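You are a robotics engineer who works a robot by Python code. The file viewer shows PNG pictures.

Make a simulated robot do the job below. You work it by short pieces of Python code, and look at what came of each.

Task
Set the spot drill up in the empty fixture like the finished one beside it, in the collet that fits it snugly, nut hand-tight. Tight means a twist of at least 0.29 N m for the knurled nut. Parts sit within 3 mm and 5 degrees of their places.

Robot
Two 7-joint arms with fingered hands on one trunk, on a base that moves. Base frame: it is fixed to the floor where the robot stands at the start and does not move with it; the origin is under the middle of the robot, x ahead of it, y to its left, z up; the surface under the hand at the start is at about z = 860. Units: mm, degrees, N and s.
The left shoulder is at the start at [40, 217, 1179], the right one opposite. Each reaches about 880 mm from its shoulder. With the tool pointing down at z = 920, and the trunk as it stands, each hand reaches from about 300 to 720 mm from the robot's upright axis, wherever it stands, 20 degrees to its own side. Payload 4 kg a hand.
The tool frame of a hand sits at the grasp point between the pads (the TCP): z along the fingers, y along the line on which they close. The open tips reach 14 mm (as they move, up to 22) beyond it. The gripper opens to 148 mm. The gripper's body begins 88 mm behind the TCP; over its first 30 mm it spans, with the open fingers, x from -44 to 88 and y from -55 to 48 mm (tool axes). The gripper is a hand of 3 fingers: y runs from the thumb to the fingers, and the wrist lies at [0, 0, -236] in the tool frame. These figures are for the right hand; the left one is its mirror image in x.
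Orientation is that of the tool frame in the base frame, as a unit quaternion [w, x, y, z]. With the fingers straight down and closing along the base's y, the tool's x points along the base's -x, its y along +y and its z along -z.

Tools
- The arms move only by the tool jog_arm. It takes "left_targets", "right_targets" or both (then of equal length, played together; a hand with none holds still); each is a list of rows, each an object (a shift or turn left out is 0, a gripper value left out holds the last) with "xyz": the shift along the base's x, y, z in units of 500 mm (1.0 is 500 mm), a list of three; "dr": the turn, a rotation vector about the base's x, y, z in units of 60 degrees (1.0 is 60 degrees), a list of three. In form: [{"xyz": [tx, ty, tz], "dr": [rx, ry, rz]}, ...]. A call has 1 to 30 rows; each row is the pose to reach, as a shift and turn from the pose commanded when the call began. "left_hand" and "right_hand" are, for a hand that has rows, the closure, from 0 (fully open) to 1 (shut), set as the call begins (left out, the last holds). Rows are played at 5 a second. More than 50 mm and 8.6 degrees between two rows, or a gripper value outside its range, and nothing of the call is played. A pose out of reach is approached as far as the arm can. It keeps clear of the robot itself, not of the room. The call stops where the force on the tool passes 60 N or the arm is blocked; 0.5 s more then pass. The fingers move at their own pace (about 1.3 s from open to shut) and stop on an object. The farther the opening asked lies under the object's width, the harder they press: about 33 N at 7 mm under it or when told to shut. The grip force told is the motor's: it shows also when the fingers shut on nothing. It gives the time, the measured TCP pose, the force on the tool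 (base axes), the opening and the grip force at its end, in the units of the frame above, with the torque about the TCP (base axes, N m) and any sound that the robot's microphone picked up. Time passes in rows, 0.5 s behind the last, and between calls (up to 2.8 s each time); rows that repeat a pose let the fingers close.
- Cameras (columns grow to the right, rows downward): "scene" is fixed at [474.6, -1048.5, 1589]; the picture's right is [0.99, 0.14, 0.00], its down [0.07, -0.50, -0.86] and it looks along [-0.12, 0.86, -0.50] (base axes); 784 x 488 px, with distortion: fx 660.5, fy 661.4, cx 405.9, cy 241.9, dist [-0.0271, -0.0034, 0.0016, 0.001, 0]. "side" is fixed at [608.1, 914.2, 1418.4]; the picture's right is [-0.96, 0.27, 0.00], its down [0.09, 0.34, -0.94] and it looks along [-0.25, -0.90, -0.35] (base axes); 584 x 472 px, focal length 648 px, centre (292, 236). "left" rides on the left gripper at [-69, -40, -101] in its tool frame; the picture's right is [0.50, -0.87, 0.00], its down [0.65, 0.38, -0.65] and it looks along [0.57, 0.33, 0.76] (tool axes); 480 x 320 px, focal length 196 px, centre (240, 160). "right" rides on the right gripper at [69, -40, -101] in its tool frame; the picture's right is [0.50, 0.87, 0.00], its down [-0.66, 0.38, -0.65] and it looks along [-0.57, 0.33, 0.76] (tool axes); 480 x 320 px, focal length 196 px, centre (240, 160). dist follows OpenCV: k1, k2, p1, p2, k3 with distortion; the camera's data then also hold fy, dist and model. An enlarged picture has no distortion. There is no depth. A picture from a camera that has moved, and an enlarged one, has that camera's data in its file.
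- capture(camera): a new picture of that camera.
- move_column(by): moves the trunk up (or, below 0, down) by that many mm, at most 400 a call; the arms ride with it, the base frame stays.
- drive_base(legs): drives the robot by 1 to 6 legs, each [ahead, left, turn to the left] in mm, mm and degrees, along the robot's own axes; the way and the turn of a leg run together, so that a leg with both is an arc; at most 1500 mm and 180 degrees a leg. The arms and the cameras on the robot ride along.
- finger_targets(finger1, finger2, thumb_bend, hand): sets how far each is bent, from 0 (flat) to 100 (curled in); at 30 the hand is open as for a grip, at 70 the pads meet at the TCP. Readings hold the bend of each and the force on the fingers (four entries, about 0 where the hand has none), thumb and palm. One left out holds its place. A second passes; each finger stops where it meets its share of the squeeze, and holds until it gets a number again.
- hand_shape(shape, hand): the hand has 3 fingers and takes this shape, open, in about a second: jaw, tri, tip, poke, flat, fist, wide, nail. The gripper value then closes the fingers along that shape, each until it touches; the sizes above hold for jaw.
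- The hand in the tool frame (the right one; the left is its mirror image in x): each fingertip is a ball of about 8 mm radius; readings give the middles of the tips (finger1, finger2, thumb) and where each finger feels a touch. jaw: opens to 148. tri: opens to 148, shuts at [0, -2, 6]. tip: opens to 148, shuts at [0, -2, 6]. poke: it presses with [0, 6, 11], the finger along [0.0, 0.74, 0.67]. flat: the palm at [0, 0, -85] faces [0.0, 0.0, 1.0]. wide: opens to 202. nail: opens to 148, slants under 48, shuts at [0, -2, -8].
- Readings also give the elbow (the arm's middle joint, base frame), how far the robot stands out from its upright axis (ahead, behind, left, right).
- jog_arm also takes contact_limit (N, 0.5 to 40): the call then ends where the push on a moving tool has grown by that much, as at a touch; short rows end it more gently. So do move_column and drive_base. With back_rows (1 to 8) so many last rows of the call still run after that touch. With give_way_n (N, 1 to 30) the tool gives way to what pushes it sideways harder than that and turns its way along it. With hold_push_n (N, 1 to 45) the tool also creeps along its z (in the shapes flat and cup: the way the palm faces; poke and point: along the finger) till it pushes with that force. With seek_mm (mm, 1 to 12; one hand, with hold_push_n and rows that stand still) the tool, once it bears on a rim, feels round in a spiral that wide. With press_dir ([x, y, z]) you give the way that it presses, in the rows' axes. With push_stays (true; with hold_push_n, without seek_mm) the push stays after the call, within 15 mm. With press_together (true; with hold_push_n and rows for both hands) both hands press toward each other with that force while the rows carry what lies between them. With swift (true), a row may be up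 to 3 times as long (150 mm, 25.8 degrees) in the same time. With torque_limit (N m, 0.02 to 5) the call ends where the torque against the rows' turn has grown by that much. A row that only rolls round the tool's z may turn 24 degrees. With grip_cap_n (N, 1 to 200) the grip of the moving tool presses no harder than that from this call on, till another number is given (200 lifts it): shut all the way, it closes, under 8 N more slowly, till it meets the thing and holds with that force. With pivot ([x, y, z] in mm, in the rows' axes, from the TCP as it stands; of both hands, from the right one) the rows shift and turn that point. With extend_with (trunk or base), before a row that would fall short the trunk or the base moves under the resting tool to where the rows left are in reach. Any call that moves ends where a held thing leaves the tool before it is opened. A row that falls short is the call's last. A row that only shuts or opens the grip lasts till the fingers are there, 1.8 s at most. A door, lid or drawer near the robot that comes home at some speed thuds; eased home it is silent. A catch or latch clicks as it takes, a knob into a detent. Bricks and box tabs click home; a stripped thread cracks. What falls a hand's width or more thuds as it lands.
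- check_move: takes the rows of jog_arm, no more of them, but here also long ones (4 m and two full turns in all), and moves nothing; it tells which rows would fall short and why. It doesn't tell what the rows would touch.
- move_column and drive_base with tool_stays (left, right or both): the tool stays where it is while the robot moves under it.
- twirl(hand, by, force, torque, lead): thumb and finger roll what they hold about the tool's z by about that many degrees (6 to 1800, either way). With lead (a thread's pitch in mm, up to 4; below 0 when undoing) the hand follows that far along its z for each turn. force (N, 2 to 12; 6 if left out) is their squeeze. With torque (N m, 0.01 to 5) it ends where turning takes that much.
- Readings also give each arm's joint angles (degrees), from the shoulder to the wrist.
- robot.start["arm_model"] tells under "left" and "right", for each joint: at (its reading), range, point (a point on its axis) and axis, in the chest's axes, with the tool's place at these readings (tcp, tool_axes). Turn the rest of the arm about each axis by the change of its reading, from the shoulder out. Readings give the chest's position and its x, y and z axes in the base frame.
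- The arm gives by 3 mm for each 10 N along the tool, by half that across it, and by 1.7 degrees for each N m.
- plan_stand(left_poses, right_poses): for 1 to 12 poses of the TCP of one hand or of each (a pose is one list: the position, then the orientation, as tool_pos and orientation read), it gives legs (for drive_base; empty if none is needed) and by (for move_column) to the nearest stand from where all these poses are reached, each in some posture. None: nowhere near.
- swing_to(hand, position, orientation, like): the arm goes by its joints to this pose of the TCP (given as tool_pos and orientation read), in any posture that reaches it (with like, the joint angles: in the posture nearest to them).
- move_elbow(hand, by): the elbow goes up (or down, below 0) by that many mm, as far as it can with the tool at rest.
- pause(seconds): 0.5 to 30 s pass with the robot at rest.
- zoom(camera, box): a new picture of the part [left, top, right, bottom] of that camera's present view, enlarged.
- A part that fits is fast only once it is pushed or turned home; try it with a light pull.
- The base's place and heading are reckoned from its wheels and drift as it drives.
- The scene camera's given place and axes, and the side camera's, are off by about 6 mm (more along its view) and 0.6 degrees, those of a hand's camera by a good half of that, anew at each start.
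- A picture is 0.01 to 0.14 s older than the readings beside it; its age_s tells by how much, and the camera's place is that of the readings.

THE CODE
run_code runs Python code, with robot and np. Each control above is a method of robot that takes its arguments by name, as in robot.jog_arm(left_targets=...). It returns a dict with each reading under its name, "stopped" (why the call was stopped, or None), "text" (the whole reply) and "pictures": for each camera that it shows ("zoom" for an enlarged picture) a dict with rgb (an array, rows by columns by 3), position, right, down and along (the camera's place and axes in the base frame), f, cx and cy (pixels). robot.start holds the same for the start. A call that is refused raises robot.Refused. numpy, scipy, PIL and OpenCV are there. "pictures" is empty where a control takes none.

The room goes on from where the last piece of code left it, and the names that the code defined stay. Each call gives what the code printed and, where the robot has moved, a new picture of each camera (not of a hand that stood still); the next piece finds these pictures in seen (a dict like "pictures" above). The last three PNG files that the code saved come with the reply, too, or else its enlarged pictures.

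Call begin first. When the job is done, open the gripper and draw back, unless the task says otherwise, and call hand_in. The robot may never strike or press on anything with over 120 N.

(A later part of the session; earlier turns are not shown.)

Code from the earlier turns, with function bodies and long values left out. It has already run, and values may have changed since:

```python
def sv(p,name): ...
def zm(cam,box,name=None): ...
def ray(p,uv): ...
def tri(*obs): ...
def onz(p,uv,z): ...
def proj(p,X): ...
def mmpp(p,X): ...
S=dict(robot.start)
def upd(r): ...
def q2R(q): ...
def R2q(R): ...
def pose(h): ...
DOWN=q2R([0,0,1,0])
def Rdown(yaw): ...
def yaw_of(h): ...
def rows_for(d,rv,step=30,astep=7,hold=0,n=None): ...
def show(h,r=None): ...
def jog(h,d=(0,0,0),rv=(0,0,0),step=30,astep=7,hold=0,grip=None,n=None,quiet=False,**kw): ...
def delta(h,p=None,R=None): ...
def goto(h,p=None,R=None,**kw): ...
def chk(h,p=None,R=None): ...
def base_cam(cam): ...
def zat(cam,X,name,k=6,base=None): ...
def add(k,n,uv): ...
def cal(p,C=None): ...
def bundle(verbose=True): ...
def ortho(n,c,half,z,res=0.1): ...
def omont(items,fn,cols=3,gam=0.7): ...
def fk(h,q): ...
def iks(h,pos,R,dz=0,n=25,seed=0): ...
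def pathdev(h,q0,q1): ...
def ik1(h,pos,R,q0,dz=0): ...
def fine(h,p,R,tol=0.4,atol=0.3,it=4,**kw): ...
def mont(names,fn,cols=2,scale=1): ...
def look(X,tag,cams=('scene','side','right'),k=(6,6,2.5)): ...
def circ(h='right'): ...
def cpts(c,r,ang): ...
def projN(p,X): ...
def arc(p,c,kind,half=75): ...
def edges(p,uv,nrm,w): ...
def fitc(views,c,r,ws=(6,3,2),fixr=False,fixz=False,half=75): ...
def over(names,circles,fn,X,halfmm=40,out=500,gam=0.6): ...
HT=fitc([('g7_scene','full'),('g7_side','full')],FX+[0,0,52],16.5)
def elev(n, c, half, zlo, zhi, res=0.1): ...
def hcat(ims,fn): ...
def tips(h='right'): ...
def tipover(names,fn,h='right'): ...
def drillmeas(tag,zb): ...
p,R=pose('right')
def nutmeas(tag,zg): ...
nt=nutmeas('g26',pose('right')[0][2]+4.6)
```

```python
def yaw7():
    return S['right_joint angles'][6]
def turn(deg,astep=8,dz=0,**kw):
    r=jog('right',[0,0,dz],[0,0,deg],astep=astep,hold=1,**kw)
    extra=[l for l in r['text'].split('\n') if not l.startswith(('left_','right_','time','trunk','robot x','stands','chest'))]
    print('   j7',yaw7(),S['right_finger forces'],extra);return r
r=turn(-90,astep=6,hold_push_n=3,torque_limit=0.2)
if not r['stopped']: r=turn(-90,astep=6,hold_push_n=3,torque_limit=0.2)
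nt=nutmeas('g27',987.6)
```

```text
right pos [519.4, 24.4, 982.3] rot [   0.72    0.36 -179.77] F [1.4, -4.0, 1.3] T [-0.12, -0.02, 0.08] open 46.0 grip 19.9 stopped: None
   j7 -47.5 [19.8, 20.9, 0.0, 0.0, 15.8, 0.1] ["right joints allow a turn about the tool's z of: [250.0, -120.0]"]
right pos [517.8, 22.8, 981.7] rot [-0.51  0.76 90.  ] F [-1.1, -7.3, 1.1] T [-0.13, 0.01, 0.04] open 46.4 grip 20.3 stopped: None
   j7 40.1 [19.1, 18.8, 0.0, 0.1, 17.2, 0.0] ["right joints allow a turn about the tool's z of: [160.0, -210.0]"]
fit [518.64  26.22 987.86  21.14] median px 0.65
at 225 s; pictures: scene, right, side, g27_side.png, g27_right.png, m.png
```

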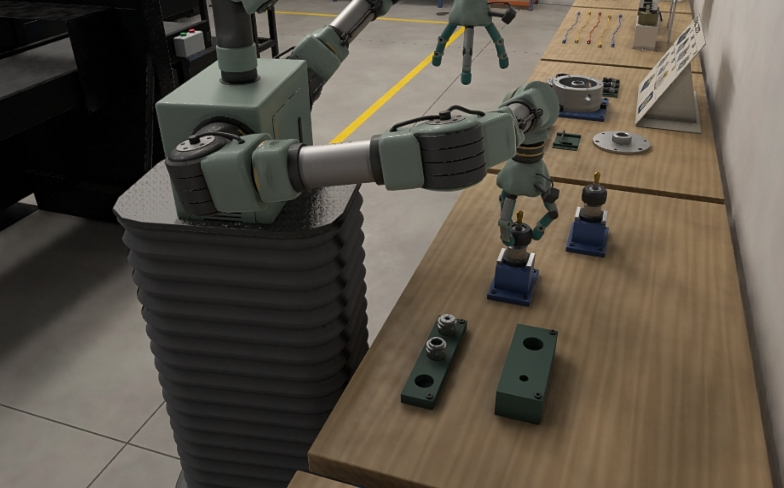

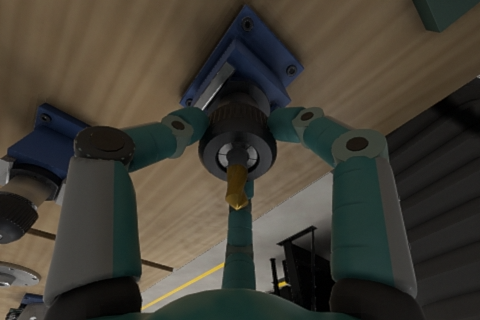

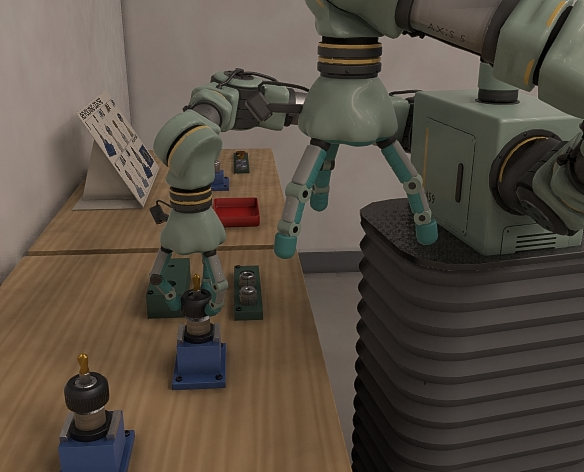

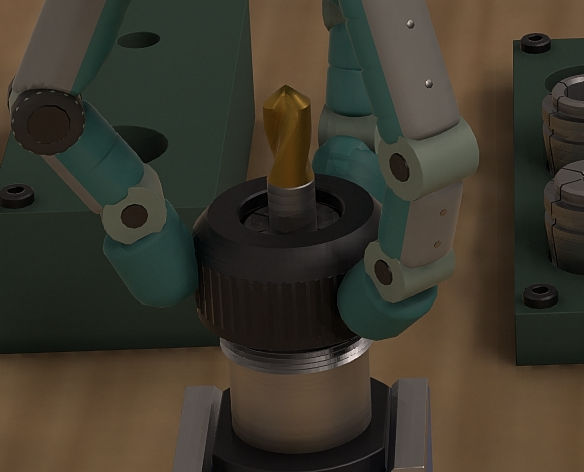

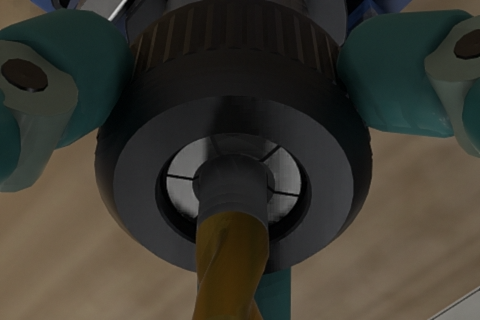

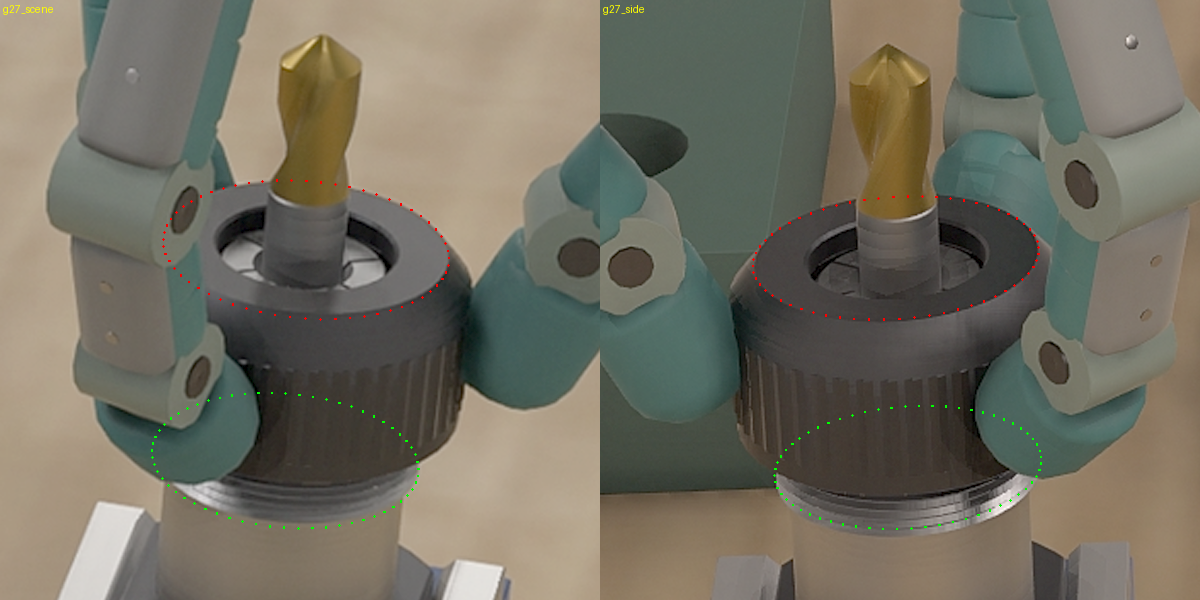

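```python
def mf():
    upd(robot.pause(seconds=0.6));return np.array(S['right_mean force'])
def relieve(k=3.0,it=4,tol=1.5):
    for i in range(it):
        f=mf();print('  F',f,S['right_tool_pos'])
        if np.hypot(f[0],f[1])<tol: break
        d=np.r_[np.clip(f[:2]/k,-2.5,2.5),0];jog('right',d,n=2,hold=2,quiet=True)
relieve()
r=turn(-60,astep=6,hold_push_n=3,torque_limit=0.2)
relieve()
r=turn(-50,astep=6,hold_push_n=3,torque_limit=0.2)
relieve()
nt=nutmeas('g28',987.2)
```

```text
F [-0.74 -7.15  2.18] [517.8, 22.8, 981.7]
  F [-0.31 -2.84  0.5 ] [517.9, 22.6, 981.2]
  F [ 0.67 -2.68  0.97] [517.9, 22.5, 981.1]
  F [ 0.35 -2.27  1.1 ] [517.9, 22.5, 981.1]
right pos [516.3, 22.4, 981.3] rot [-0.12  0.46 30.13] F [-3.5, 2.0, 2.9] T [0.01, 0.0, 0.05] open 46.1 grip 20.0 stopped: None
   j7 98.3 [19.0, 20.8, 0.0, 0.1, 15.1, 0.0] ["right joints allow a turn about the tool's z of: [100.0, -270.0]"]
  F [-4.03  1.73  1.33] [516.3, 22.4, 981.4]
  F [-2.51  0.43  0.8 ] [516.1, 22.5, 981.4]
  F [0.45 1.06 0.97] [515.8, 22.5, 981.4]
right pos [514.5, 23.3, 982.1] rot [  0.     0.23 -19.92] F [0.6, 4.2, 2.4] T [-0.01, -0.02, 0.05] open 46.1 grip 20.2 stopped: None
   j7 146.7 [19.0, 21.3, 0.0, 0.1, 15.5, 0.0] ["right joints allow a turn about the tool's z of: [50.0, -320.0]"]
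  F [1.66 3.28 2.18] [514.5, 23.3, 982.1]
  F [0.12 2.63 0.78] [514.6, 23.4, 982.2]
  F [-0.37  1.23  2.81] [514.6, 23.6, 982.1]
fit [518.49  24.79 987.12  20.97] median px 0.23
at 243 s; pictures: scene, right, side, g28_side.png, g28_right.png, m.png
```

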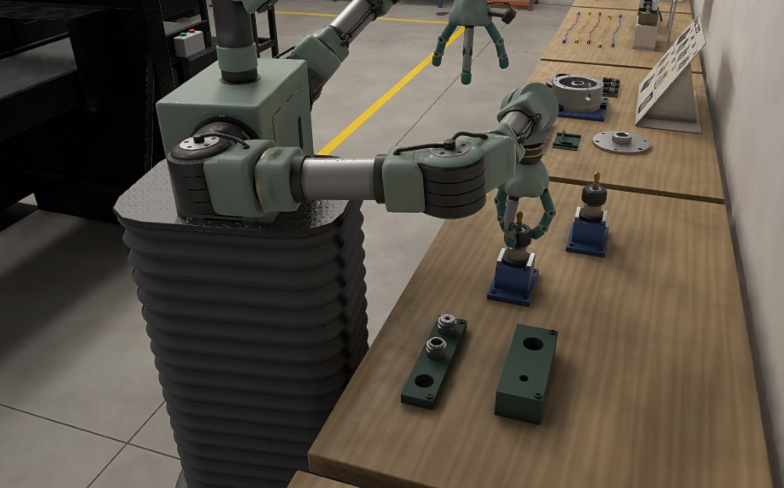

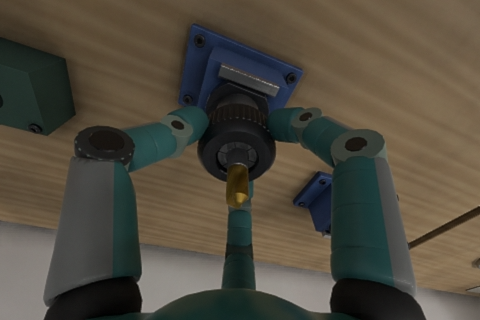

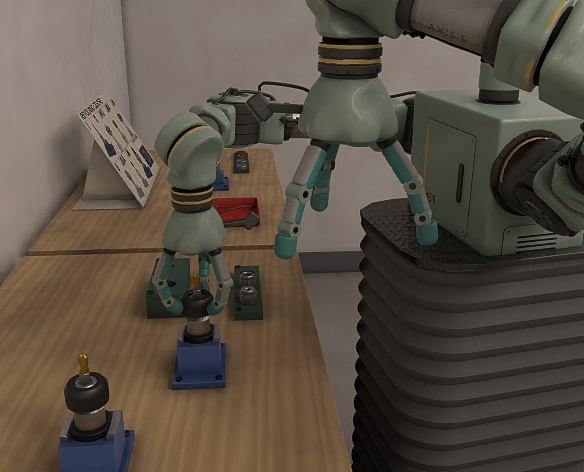

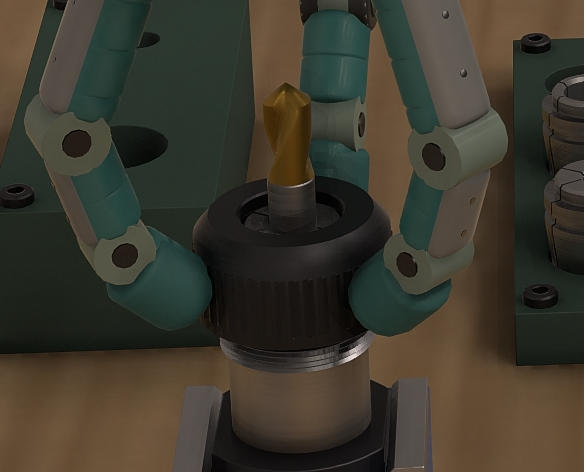

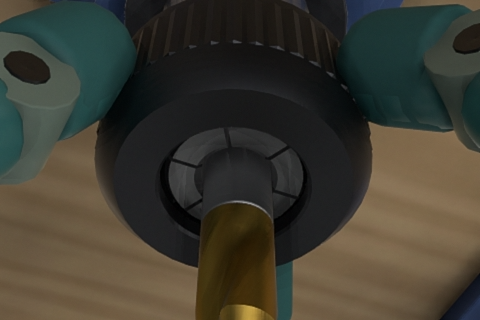

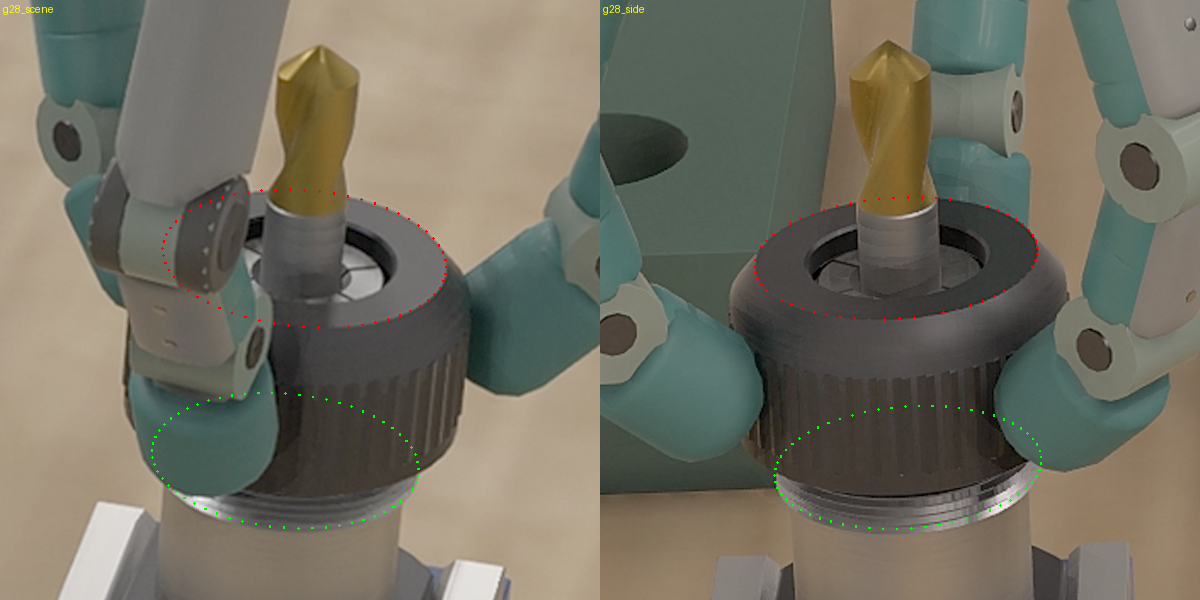

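```python
def rewind(total,z):
    jog('right',grip=0.5,n=4,quiet=True)
    jog('right',[0,0,0],[0,0,total/2],astep=16,quiet=True)
    jog('right',[0,0,0],[0,0,total/2],astep=16,hold=1,quiet=True)
    y=np.degrees(np.arctan2(*(pose('right')[1]*DOWN.inv()).apply([1,0,0])[[1,0]]))
    fine('right',[517.0,24.0,z],Rdown(y),it=2,tol=0.6,atol=0.5,step=3)
def regrip(cap=20):
    jog('right',grip=1.0,n=8,grip_cap_n=cap);print('  ',S['right_finger forces'],circ(),S.get('right_mean force'))
def stroke(total,seg=72,tl=0.2,push=2):
    done=0
    while done<total-1:
        d=min(seg,total-done);j=yaw7()
        r=turn(-d,astep=6,hold_push_n=push,torque_limit=tl);done+=d
        if r['stopped']: return r
        f=np.array(S['right_force'])
        if np.hypot(*f[:2])>3: relieve(it=2,tol=2.5)
    return r
rewind(290,980.5);regrip()
r=stroke(288)
nt=nutmeas('g29',985.9)
```

```text
right pos [516.9, 23.9, 979.5] rot [ -0.64  -0.13 -89.84] F [-0.4, -0.3, -0.8] T [0.02, 0.01, -0.02] open 73.8 grip 0.1 stopped: None
right pos [516.5, 24.1, 979.1] rot [ -0.64  -0.13 -89.84] F [-1.6, 1.3, -0.3] T [0.03, 0.03, 0.02] open 45.1 grip 20.1 stopped: None
   [17.7, 16.0, 0.0, 0.1, 18.4, 0.0] (array([-0.632,  0.236]), np.float64(29.84737322417703), array([4.9, 5.2, 5.7])) [-0.39, 0.15, 0.23]
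right pos [516.4, 24.2, 978.5] rot [  -0.33    0.66 -162.05] F [2.1, 2.1, 0.6] T [0.03, -0.03, 0.04] open 45.2 grip 20.1 stopped: None
   j7 -64.9 [19.5, 16.4, 0.1, 0.0, 18.6, 0.1] ["right joints allow a turn about the tool's z of: [260.0, -100.0]"]
right pos [517.3, 24.2, 977.8] rot [ -0.    -0.42 125.9 ] F [2.0, 0.9, 1.2] T [0.07, -0.04, 0.05] open 45.5 grip 20.1 stopped: None
   j7 7.3 [18.7, 17.0, 0.0, 0.0, 19.4, 0.1] ["right joints allow a turn about the tool's z of: [170.0, -180.0]"]
right pos [518.7, 22.6, 977.1] rot [-0.12 -0.12 53.64] F [2.2, -1.5, 2.6] T [0.05, -0.02, 0.02] open 45.5 grip 19.8 stopped: None
   j7 78.1 [18.4, 17.8, 0.0, 0.0, 20.3, 0.1] ["right joints allow a turn about the tool's z of: [100.0, -250.0]"]
right pos [515.8, 22.0, 978.1] rot [ -0.35  -0.23 -18.06] F [-0.8, -1.9, 1.9] T [-0.01, -0.03, 0.04] open 45.5 grip 20.5 stopped: None
   j7 148.0 [18.9, 17.3, 0.0, 0.0, 19.7, 0.1] ["right joints allow a turn about the tool's z of: [50.0, -320.0]"]
fit [518.48  24.75 985.89  20.95] median px 0.23
at 267 s; pictures: scene, right, side, g29_side.png, g29_right.png, m.png
```

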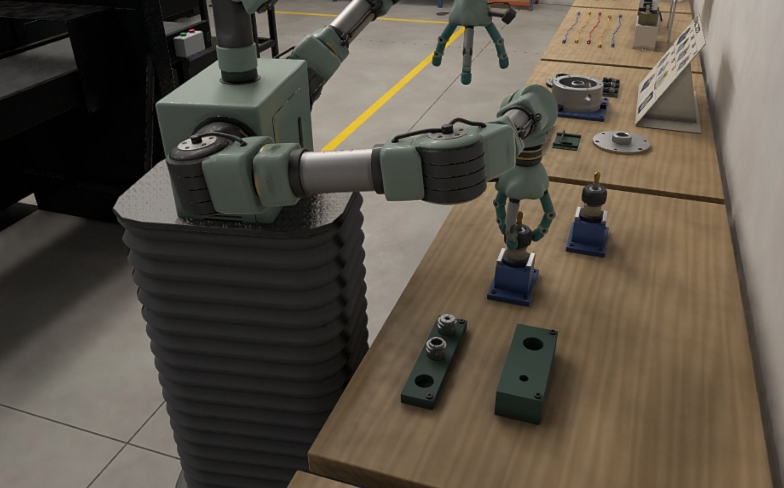

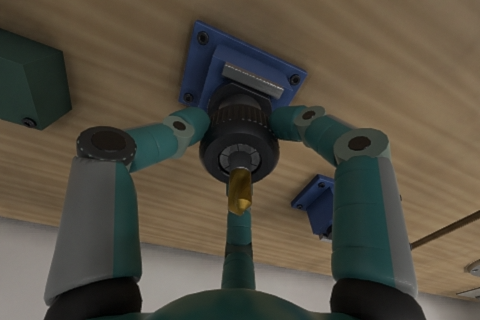

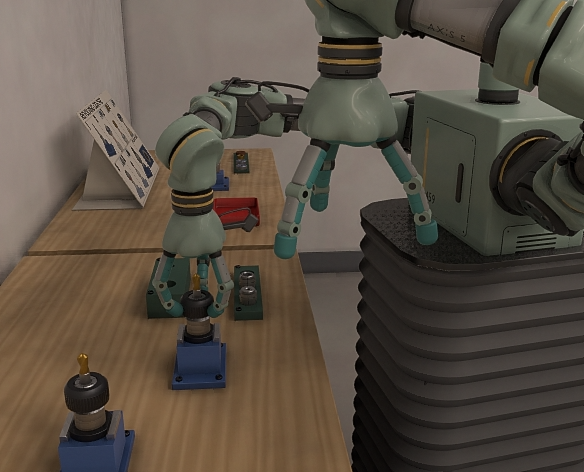

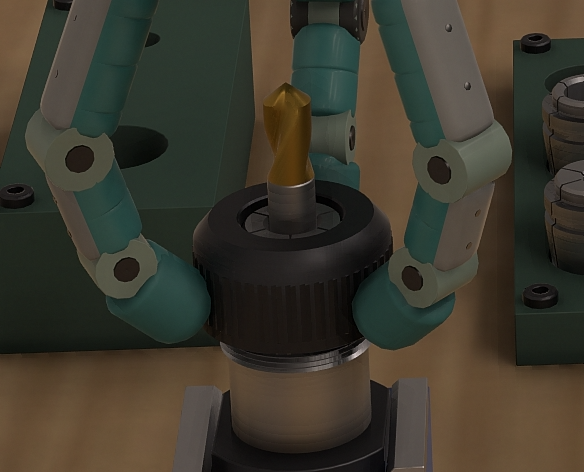

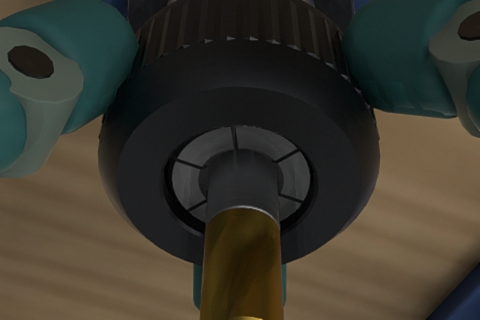

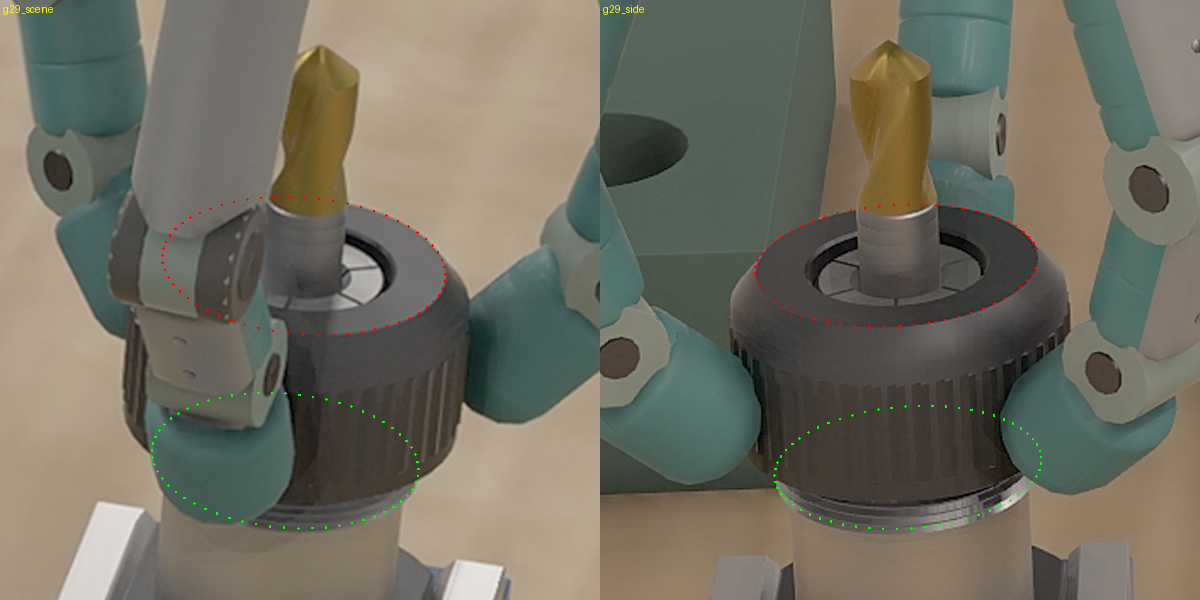

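```python
FN=fitc([('fin_scene','full'),('fin_side','full')],[675.4,221.5,983.6],21,ws=(4,3,2))
rewind(288,979.5);regrip()
r=stroke(288)
nt=nutmeas('g30',984.7)
```

```text
fit [675.04 220.85 983.88  20.95] median px 0.26
right pos [518.4, 23.8, 979.2] rot [  0.13   0.13 -90.16] F [0.8, 0.0, 0.6] T [0.01, -0.01, 0.0] open 73.9 grip 0.1 stopped: None
right pos [518.0, 23.5, 979.3] rot [  0.13   0.13 -90.16] F [0.3, -1.0, -0.8] T [0.01, 0.02, 0.0] open 46.2 grip 20.3 stopped: None
   [17.2, 17.3, 0.1, 0.0, 17.5, 0.0] (array([ 0.932, -0.679]), np.float64(29.727818454207114), array([5. , 4.8, 5.7])) [-0.03, -0.08, 0.15]
right pos [516.2, 22.5, 978.1] rot [   0.     -0.16 -162.17] F [-2.0, -1.8, 1.5] T [0.02, 0.02, 0.04] open 46.2 grip 19.7 stopped: None
   j7 -64.4 [18.2, 17.4, 0.0, 0.0, 17.9, 0.0] ["right joints allow a turn about the tool's z of: [240.0, -100.0]"]
right pos [515.9, 22.9, 977.8] rot [  0.28   0.14 125.9 ] F [-2.6, 0.5, 2.6] T [-0.01, -0.04, 0.08] open 46.2 grip 19.8 stopped: None
   j7 6.9 [18.0, 18.1, 0.0, 0.0, 17.5, 0.0] ["right joints allow a turn about the tool's z of: [170.0, -170.0]"]
right pos [517.9, 24.4, 978.3] rot [ 0.36  0.   53.74] F [-2.1, 2.3, 2.5] T [-0.04, 0.01, 0.08] open 46.6 grip 20.0 stopped: None
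   j7 78.5 [19.2, 18.3, 0.0, 0.0, 17.8, 0.1] ["right joints allow a turn about the tool's z of: [100.0, -250.0]"]
  F [-2.15  2.65  2.44] [517.9, 24.4, 978.3]
  F [0.98 1.6  2.74] [517.6, 24.5, 978.3]
right pos [518.3, 24.3, 978.0] rot [ -0.12   0.12 -18.42] F [3.1, 0.6, 1.5] T [0.01, 0.01, 0.05] open 46.6 grip 20.1 stopped: None
   j7 149.3 [18.0, 18.7, 0.1, 0.1, 18.2, 0.1] ["right joints allow a turn about the tool's z of: [50.0, -320.0]"]
  F [3.02 1.22 1.65] [518.3, 24.3, 978.0]
  F [ 0.16 -2.04  1.17] [518.4, 24.6, 978.1]
fit [518.49  24.79 984.73  20.95] median px 0.24
at 293 s; pictures: scene, side, g30_side.png, g30_right.png, m.png
```

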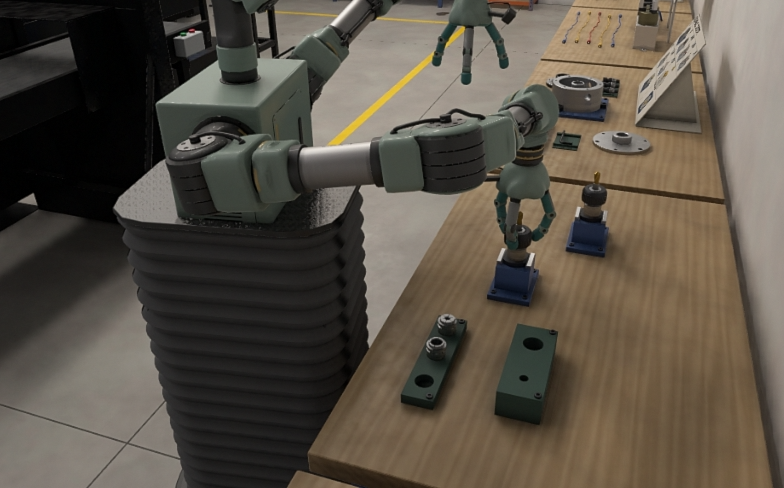

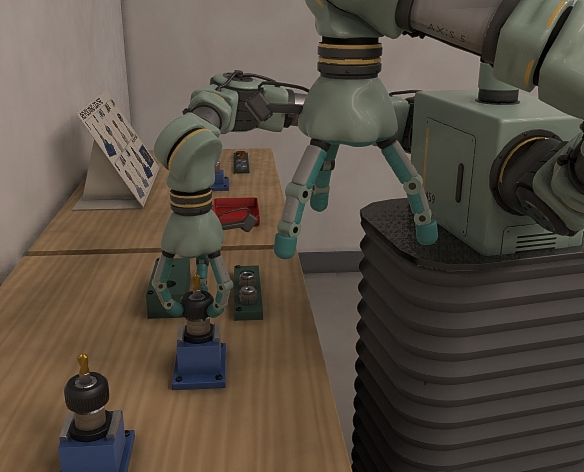

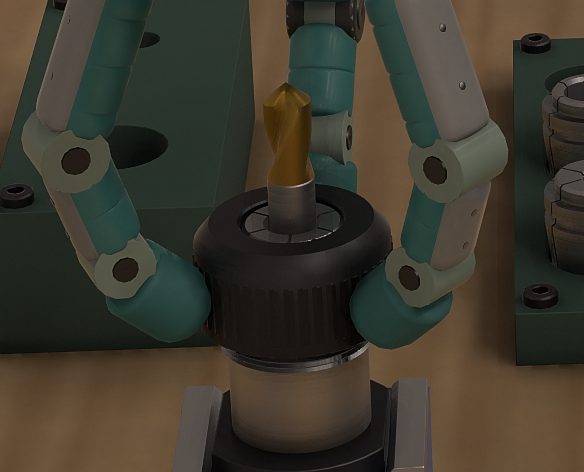

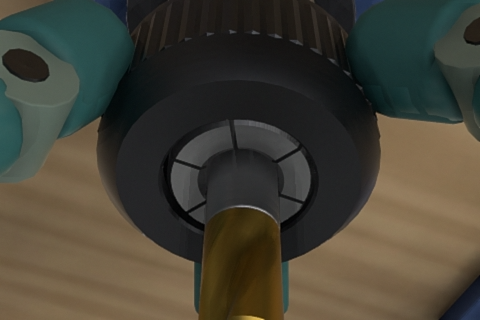

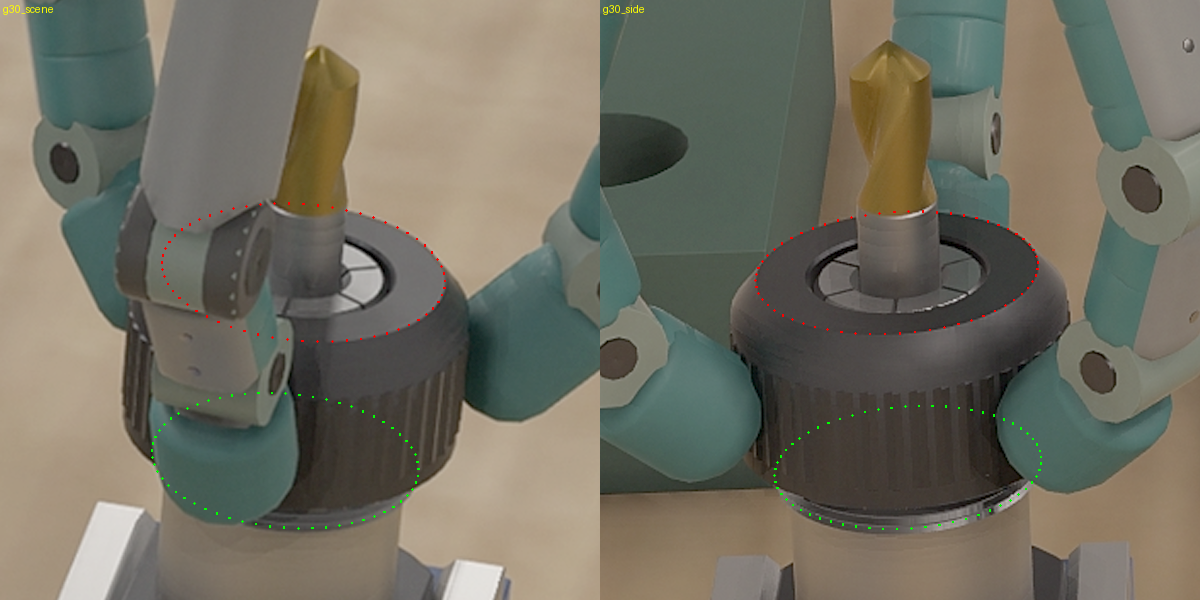

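```python
rewind(288,978.5);regrip(28)
tot=0
for i in range(7):
    r=turn(-40,astep=3,hold_push_n=2,torque_limit=0.15);tot+=40
    if r['stopped'] or S['right_ft_torque'][2]>0.17: break
    f=np.array(S['right_force'])
    if np.hypot(*f[:2])>3.5: relieve(it=2,tol=2.5)
nt=nutmeas('g31',984)
```

```text
right pos [517.0, 24.5, 978.2] rot [  0.13   0.25 -90.16] F [0.0, -0.5, -0.4] T [-0.02, -0.02, -0.01] open 74.2 grip 0.0 stopped: None
right pos [515.9, 24.1, 976.8] rot [  0.38   0.25 -90.16] F [-2.0, 0.1, -0.3] T [0.01, 0.02, -0.06] open 46.0 grip 27.7 stopped: None
   [24.2, 24.3, 0.0, 0.0, 26.6, 0.1] (array([-0.77 ,  0.484]), np.float64(29.891974628828322), array([5. , 5.2, 4.9])) [-0.73, 0.14, 0.01]
right pos [516.4, 24.2, 976.4] rot [   0.      0.   -129.95] F [-0.3, 1.6, 1.7] T [0.0, -0.02, 0.08] open 45.7 grip 28.2 stopped: None
   j7 -96.0 [25.9, 25.1, 0.0, 0.1, 25.2, 0.0] ["right joints allow a turn about the tool's z of: [270.0, -70.0]"]
right pos [517.7, 24.3, 976.8] rot [   0.17   -0.17 -170.24] F [1.4, 1.1, 2.2] T [0.06, -0.03, 0.03] open 45.7 grip 28.0 stopped: None
   j7 -55.8 [26.4, 25.4, 0.0, 0.1, 25.1, 0.0] ["right joints allow a turn about the tool's z of: [230.0, -110.0]"]
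right pos [517.7, 23.5, 976.4] rot [ -0.31   0.62 149.87] F [2.3, -0.3, 0.6] T [0.04, -0.06, 0.02] open 45.7 grip 28.2 stopped: None
   j7 -16.5 [26.1, 25.3, 0.0, 0.0, 25.8, 0.1] ["right joints allow a turn about the tool's z of: [190.0, -150.0]"]
right pos [518.5, 22.7, 976.8] rot [ -0.     0.4  109.95] F [2.6, -1.5, 1.3] T [-0.04, -0.05, 0.07] open 46.0 grip 27.8 stopped: None
   j7 23.1 [26.4, 25.1, 0.0, 0.1, 25.7, 0.1] ["right joints allow a turn about the tool's z of: [150.0, -190.0]"]
right pos [518.1, 23.2, 977.1] rot [ 0.12  0.24 70.05] F [3.3, -4.0, 2.7] T [-0.03, -0.03, 0.05] open 46.0 grip 27.8 stopped: None
   j7 62.9 [25.5, 26.1, 0.0, 0.0, 26.8, 0.1] ["right joints allow a turn about the tool's z of: [110.0, -230.0]"]
  F [ 3.04 -3.49  2.22] [518.1, 23.2, 977.1]
  F [ 1.16 -2.92  4.06] [518.2, 23.2, 977.0]
right pos [518.0, 22.7, 976.9] rot [ 0.    0.12 30.02] F [-4.0, -0.8, 2.3] T [0.05, 0.09, 0.11] open 45.9 grip 28.1 stopped: None
   j7 102.2 [28.6, 25.3, 0.1, 0.1, 23.7, 0.1] ["right joints allow a turn about the tool's z of: [70.0, -270.0]"]
  F [-3.3  -0.14  2.91] [518.0, 22.7, 976.9]
  F [-1.87 -0.34  3.  ] [516.8, 22.8, 976.1]
right pos [516.7, 21.7, 975.7] rot [0.23 0.34 5.84] F [-2.1, 0.6, 1.5] T [0.03, 0.04, 0.23] open 45.8 grip 27.6 stopped: stopped in row 10 (right hand): the torque grew by the amount asked; the commanded pose is now the measured one
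   j7 126.3 [26.7, 27.1, 0.1, 0.0, 24.6, 0.0] ["right joints allow a turn about the tool's z of: [50.0, -300.0]", 'stopped in row 10 (right hand): the torque grew by the amount asked; the commanded pose is now the measured one']
fit [518.45  24.73 983.7   20.99] median px 0.24
at 332 s; pictures: scene, right, side, g31_side.png, g31_right.png, m.png
```

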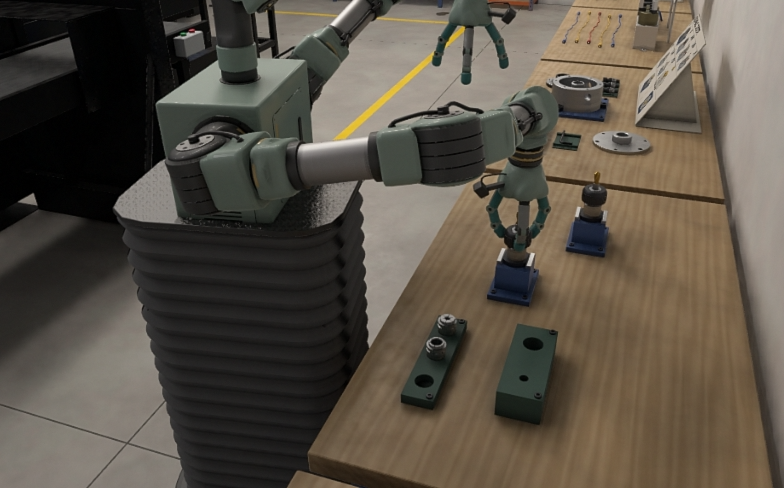

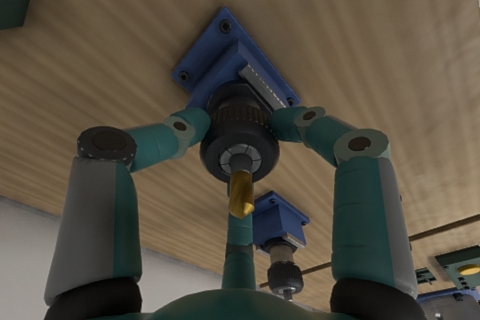

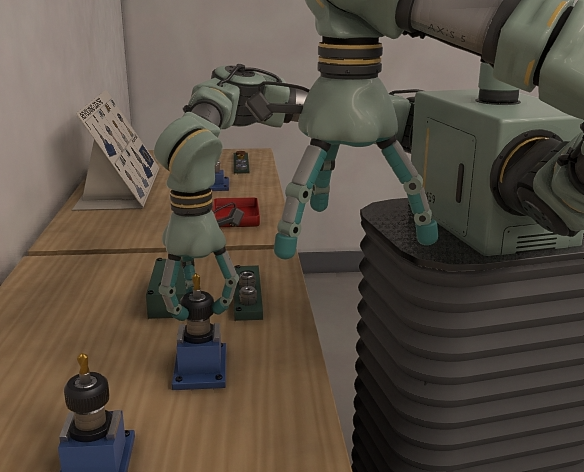

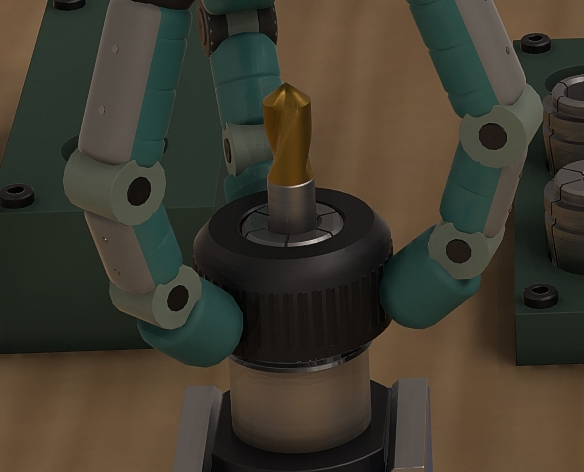

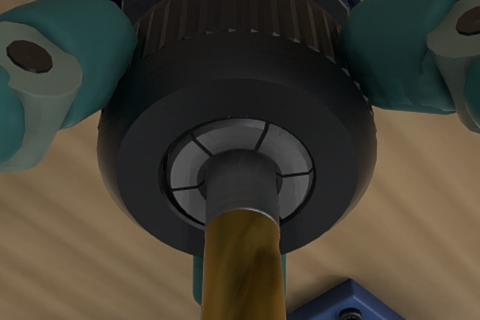

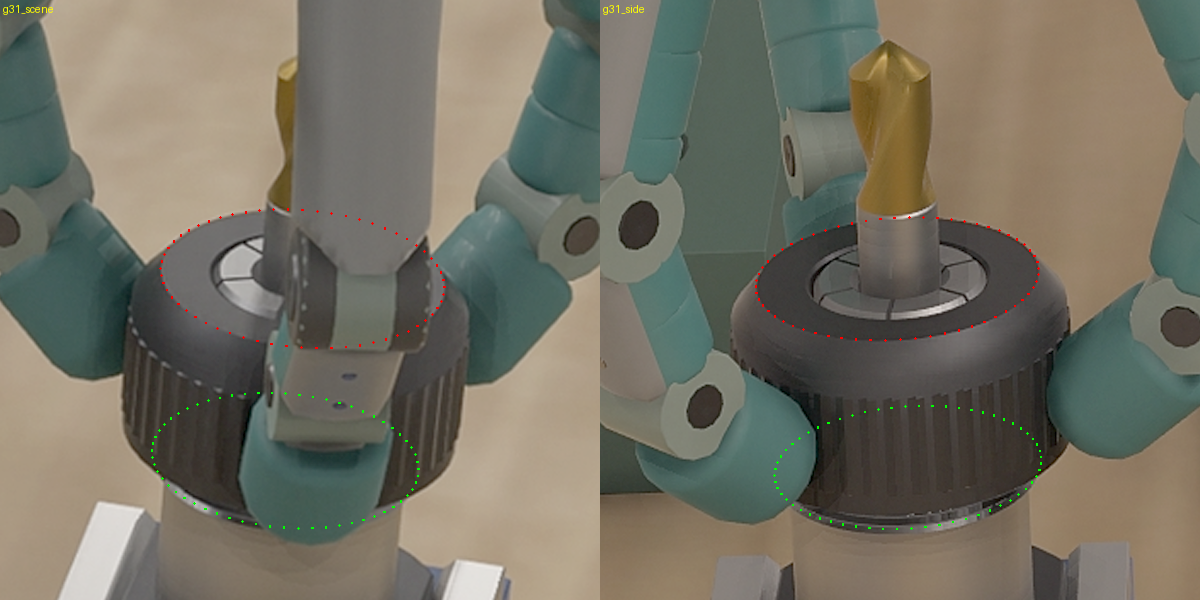

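```python
def tz(n=3):
    v=[]
    for i in range(n): upd(robot.pause(seconds=0.5));v.append(S['right_ft_torque'][2])
    return np.array(v)
print(tz())
for i in range(12):
    r=turn(-3,astep=1,torque_limit=0.2)
    t=tz(2);print('   torque',t)
    if t.mean()>0.43 or yaw7()>165: break
```

```text
[0.2  0.21 0.22]
right pos [516.7, 21.7, 975.8] rot [0.23 0.34 3.21] F [-2.3, 0.7, 0.3] T [0.04, 0.02, 0.3] open 45.8 grip 27.8 stopped: None
   j7 128.9 [27.2, 25.5, 0.0, 0.0, 24.0, 0.1] ["right joints allow a turn about the tool's z of: [70.0, -300.0]"]
   torque [0.3  0.27]
right pos [516.6, 21.8, 975.8] rot [0.23 0.46 0.11] F [-1.8, 0.2, 0.4] T [0.03, -0.04, 0.32] open 45.9 grip 28.0 stopped: None
   j7 132.0 [27.1, 25.5, 0.0, 0.1, 24.1, 0.0] ["right joints allow a turn about the tool's z of: [40.0, -300.0]"]
   torque [0.27 0.33]
right pos [516.4, 21.9, 975.8] rot [ 0.11  0.23 -2.98] F [-1.3, 0.8, 0.9] T [0.06, 0.02, 0.37] open 45.9 grip 27.9 stopped: None
   j7 135.0 [27.3, 25.5, 0.0, 0.0, 24.3, 0.1] ["right joints allow a turn about the tool's z of: [40.0, -300.0]"]
   torque [0.32 0.33]
right pos [516.3, 21.9, 975.7] rot [ 0.11  0.23 -5.73] F [-2.5, 0.9, 0.7] T [0.05, 0.0, 0.38] open 45.9 grip 28.4 stopped: None
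   j7 137.9 [26.8, 25.9, 0.0, 0.0, 24.6, 0.0] ["right joints allow a turn about the tool's z of: [60.0, -310.0]"]
   torque [0.36 0.37]
right pos [516.2, 22.0, 975.7] rot [ 0.11  0.23 -8.6 ] F [-2.7, -0.5, 0.6] T [0.0, -0.05, 0.35] open 45.9 grip 27.8 stopped: None
   j7 140.7 [26.8, 25.6, 0.1, 0.0, 24.5, 0.1] ["right joints allow a turn about the tool's z of: [30.0, -310.0]"]
   torque [0.39 0.4 ]
right pos [516.2, 22.1, 975.9] rot [  0.11   0.34 -11.71] F [-2.7, 0.4, 0.2] T [0.05, -0.05, 0.44] open 45.9 grip 28.2 stopped: None
   j7 143.7 [26.7, 25.4, 0.0, 0.0, 24.2, 0.0] ["right joints allow a turn about the tool's z of: [30.0, -310.0]"]
   torque [0.4 0.4]
right pos [516.2, 22.1, 975.9] rot [  0.11   0.   -14.59] F [-0.7, 0.4, -0.3] T [-0.03, -0.02, 0.46] open 45.9 grip 28.2 stopped: None
   j7 146.9 [27.0, 24.5, 0.1, 0.1, 23.5, 0.0] ["right joints allow a turn about the tool's z of: [50.0, -320.0]"]
   torque [0.46 0.45]
at 351 s; pictures: scene, right, side
```

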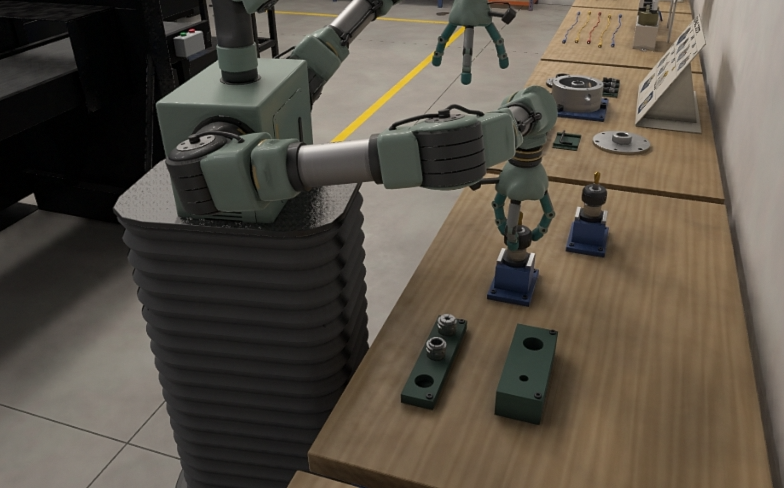

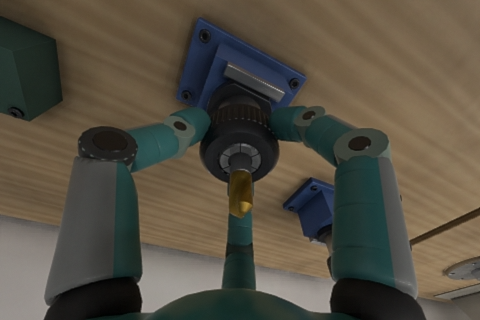

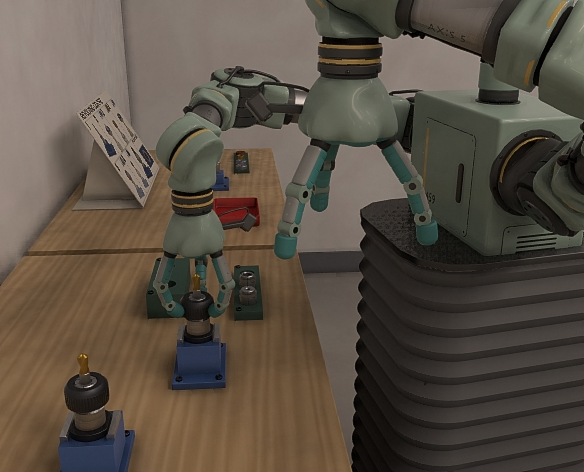

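```python
jog('right',grip=0.5,n=6)
jog('right',[0,0,85],step=8,hold=1,contact_limit=5)
goto('right',[517.5,23.3,1062],Rdown(85),astep=8,hold=2)
bs=cal(dict(base_cam('scene'),cam='scene'));bd=cal(dict(base_cam('side'),cam='side'))
zat('scene',[HT[0],HT[1],970],'e_scene',base=bs);zat('side',[HT[0],HT[1],970],'e_side',k=5,base=bd)
nt=fitc([('e_scene','full'),('e_side','full')],[HT[0],HT[1],983.6],21,ws=(4,3,2))
hcat([elev('e_scene',nt,35,905,1030,0.18),elev('fin_scene',FN,35,905,1030,0.18),elev('e_side',nt,35,905,1030,0.18),elev('fin_side',FN,35,905,1030,0.18)],'m.png')
```

```text
right pos [516.2, 21.8, 976.2] rot [  0.11  -0.11 -15.4 ] F [0.0, -0.1, -0.9] T [-0.04, 0.02, -0.04] open 73.5 grip 0.0 stopped: None
right pos [515.8, 22.6, 1060.8] rot [  0.11  -0.11 -15.4 ] F [0.5, 0.3, -0.3] T [0.0, -0.01, 0.02] open 73.5 grip 0.1 stopped: None
right pos [518.6, 21.8, 1061.2] rot [-0.13  0.5  85.06] F [-0.8, 0.0, -0.1] T [0.0, 0.03, -0.03] open 73.5 grip 0.1 stopped: None
fit [518.43  24.7  983.8   20.97] median px 0.23
at 361 s; pictures: scene, right, side, m.png
```

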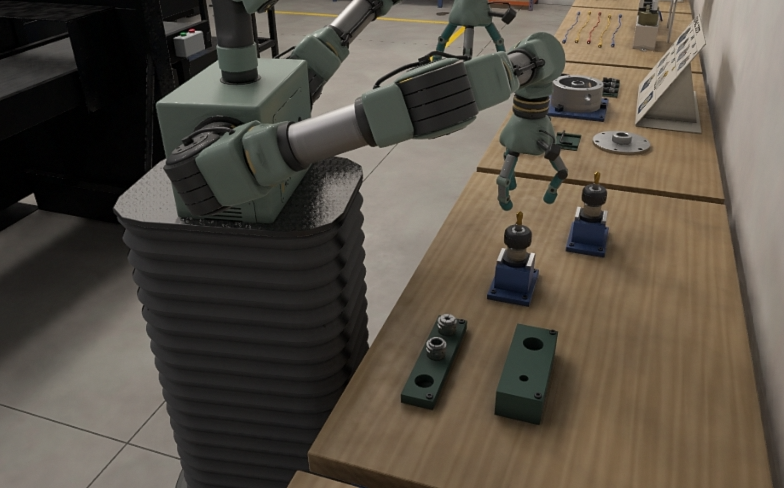

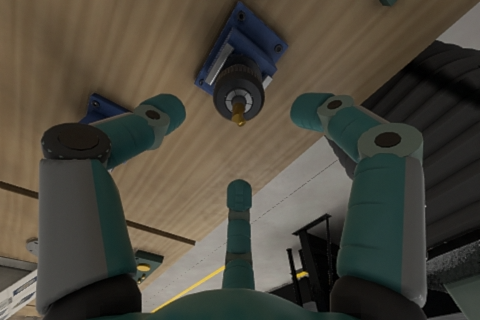

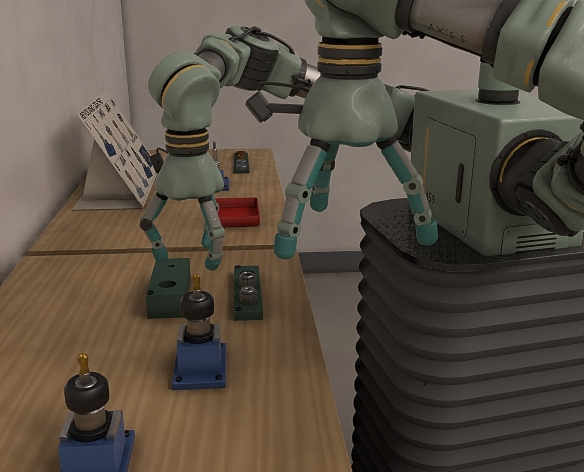

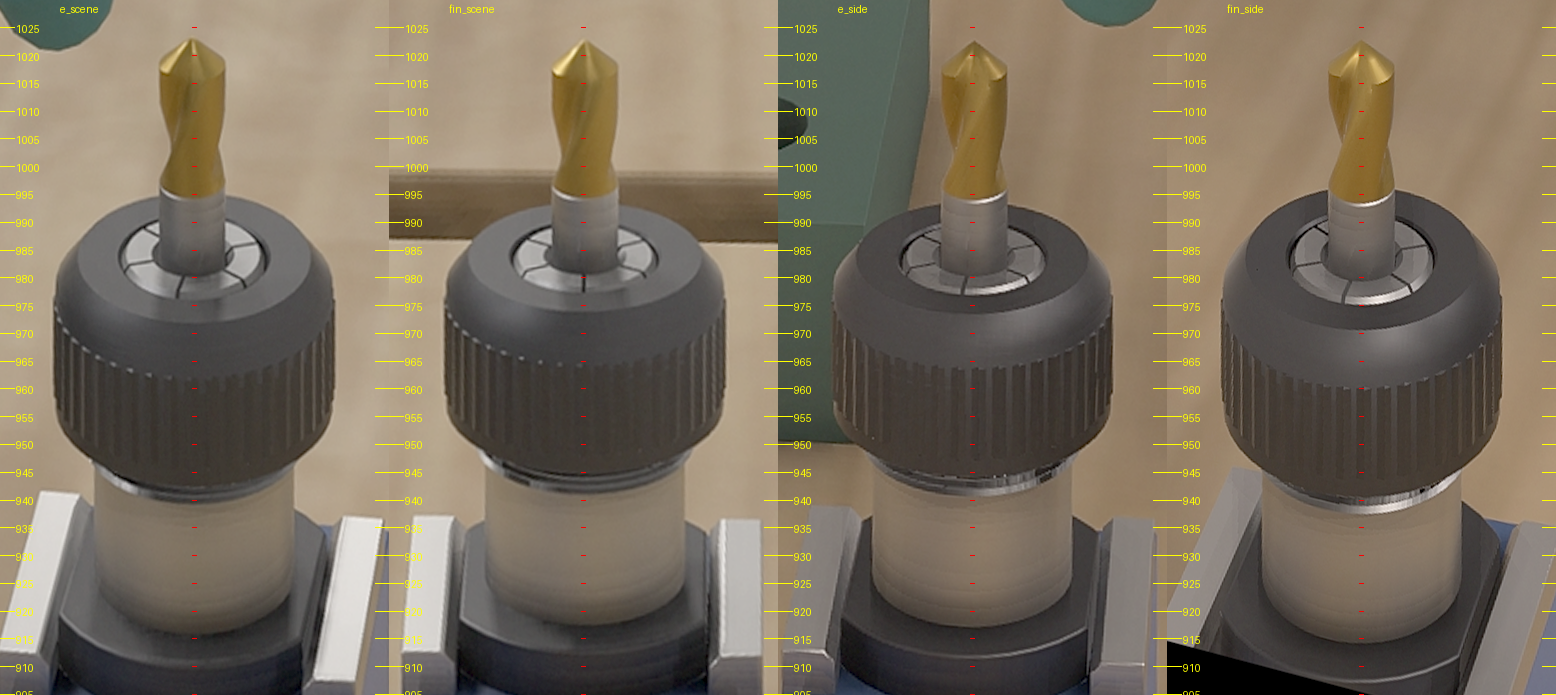

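```python
jog('right',grip=0.74,n=3,quiet=True)
goto('right',[518.2,23.0,1020],Rdown(85),step=6,hold=2,contact_limit=4)
goto('right',[518.2,23.0,1007],Rdown(85),step=3,hold=3,contact_limit=4)
jog('right',grip=1.0,n=8,grip_cap_n=9);print(S['right_finger forces'],S.get('right_mean force'))
za=pose('right')[0][2]
jog('right',[0,0,2.5],step=0.25,hold=2,contact_limit=4);print('pull',mf(),pose('right')[0][2]-za)
look([HT[0],HT[1],1000],'e2',cams=('scene','side'),k=(6,6))
hcat([elev('e2_scene',nt,25,970,1035,0.12),elev('e2_side',nt,25,970,1035,0.12)],'m.png')
```

```text
right pos [517.1, 23.6, 1021.6] rot [-0.13 -0.25 85.06] F [0.3, 0.8, 0.3] T [0.02, 0.0, 0.0] open 39.3 grip 0.1 stopped: None
right pos [518.3, 23.4, 1006.5] rot [ 0.13  0.38 85.06] F [-0.4, 0.4, -0.4] T [0.01, -0.01, -0.03] open 39.3 grip 0.0 stopped: None
right pos [518.4, 23.5, 1006.3] rot [ 0.13  0.38 85.06] F [-1.0, 0.4, 0.4] T [0.04, -0.01, 0.02] open 7.8 grip 5.7 stopped: None
[4.9, 5.8, 0.0, 0.0, 5.4, 0.1] [-0.1, 0.21, 0.14]
right pos [519.4, 23.9, 1008.3] rot [ 0.13  0.38 85.06] F [0.5, -0.2, -0.8] T [0.0, 0.0, 0.01] open 7.8 grip 5.9 stopped: None
pull [ 0.16 -0.08 -0.85] 2.0
at 372 s; pictures: scene, right, side, e2_scene.png, e2_side.png, m.png
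```

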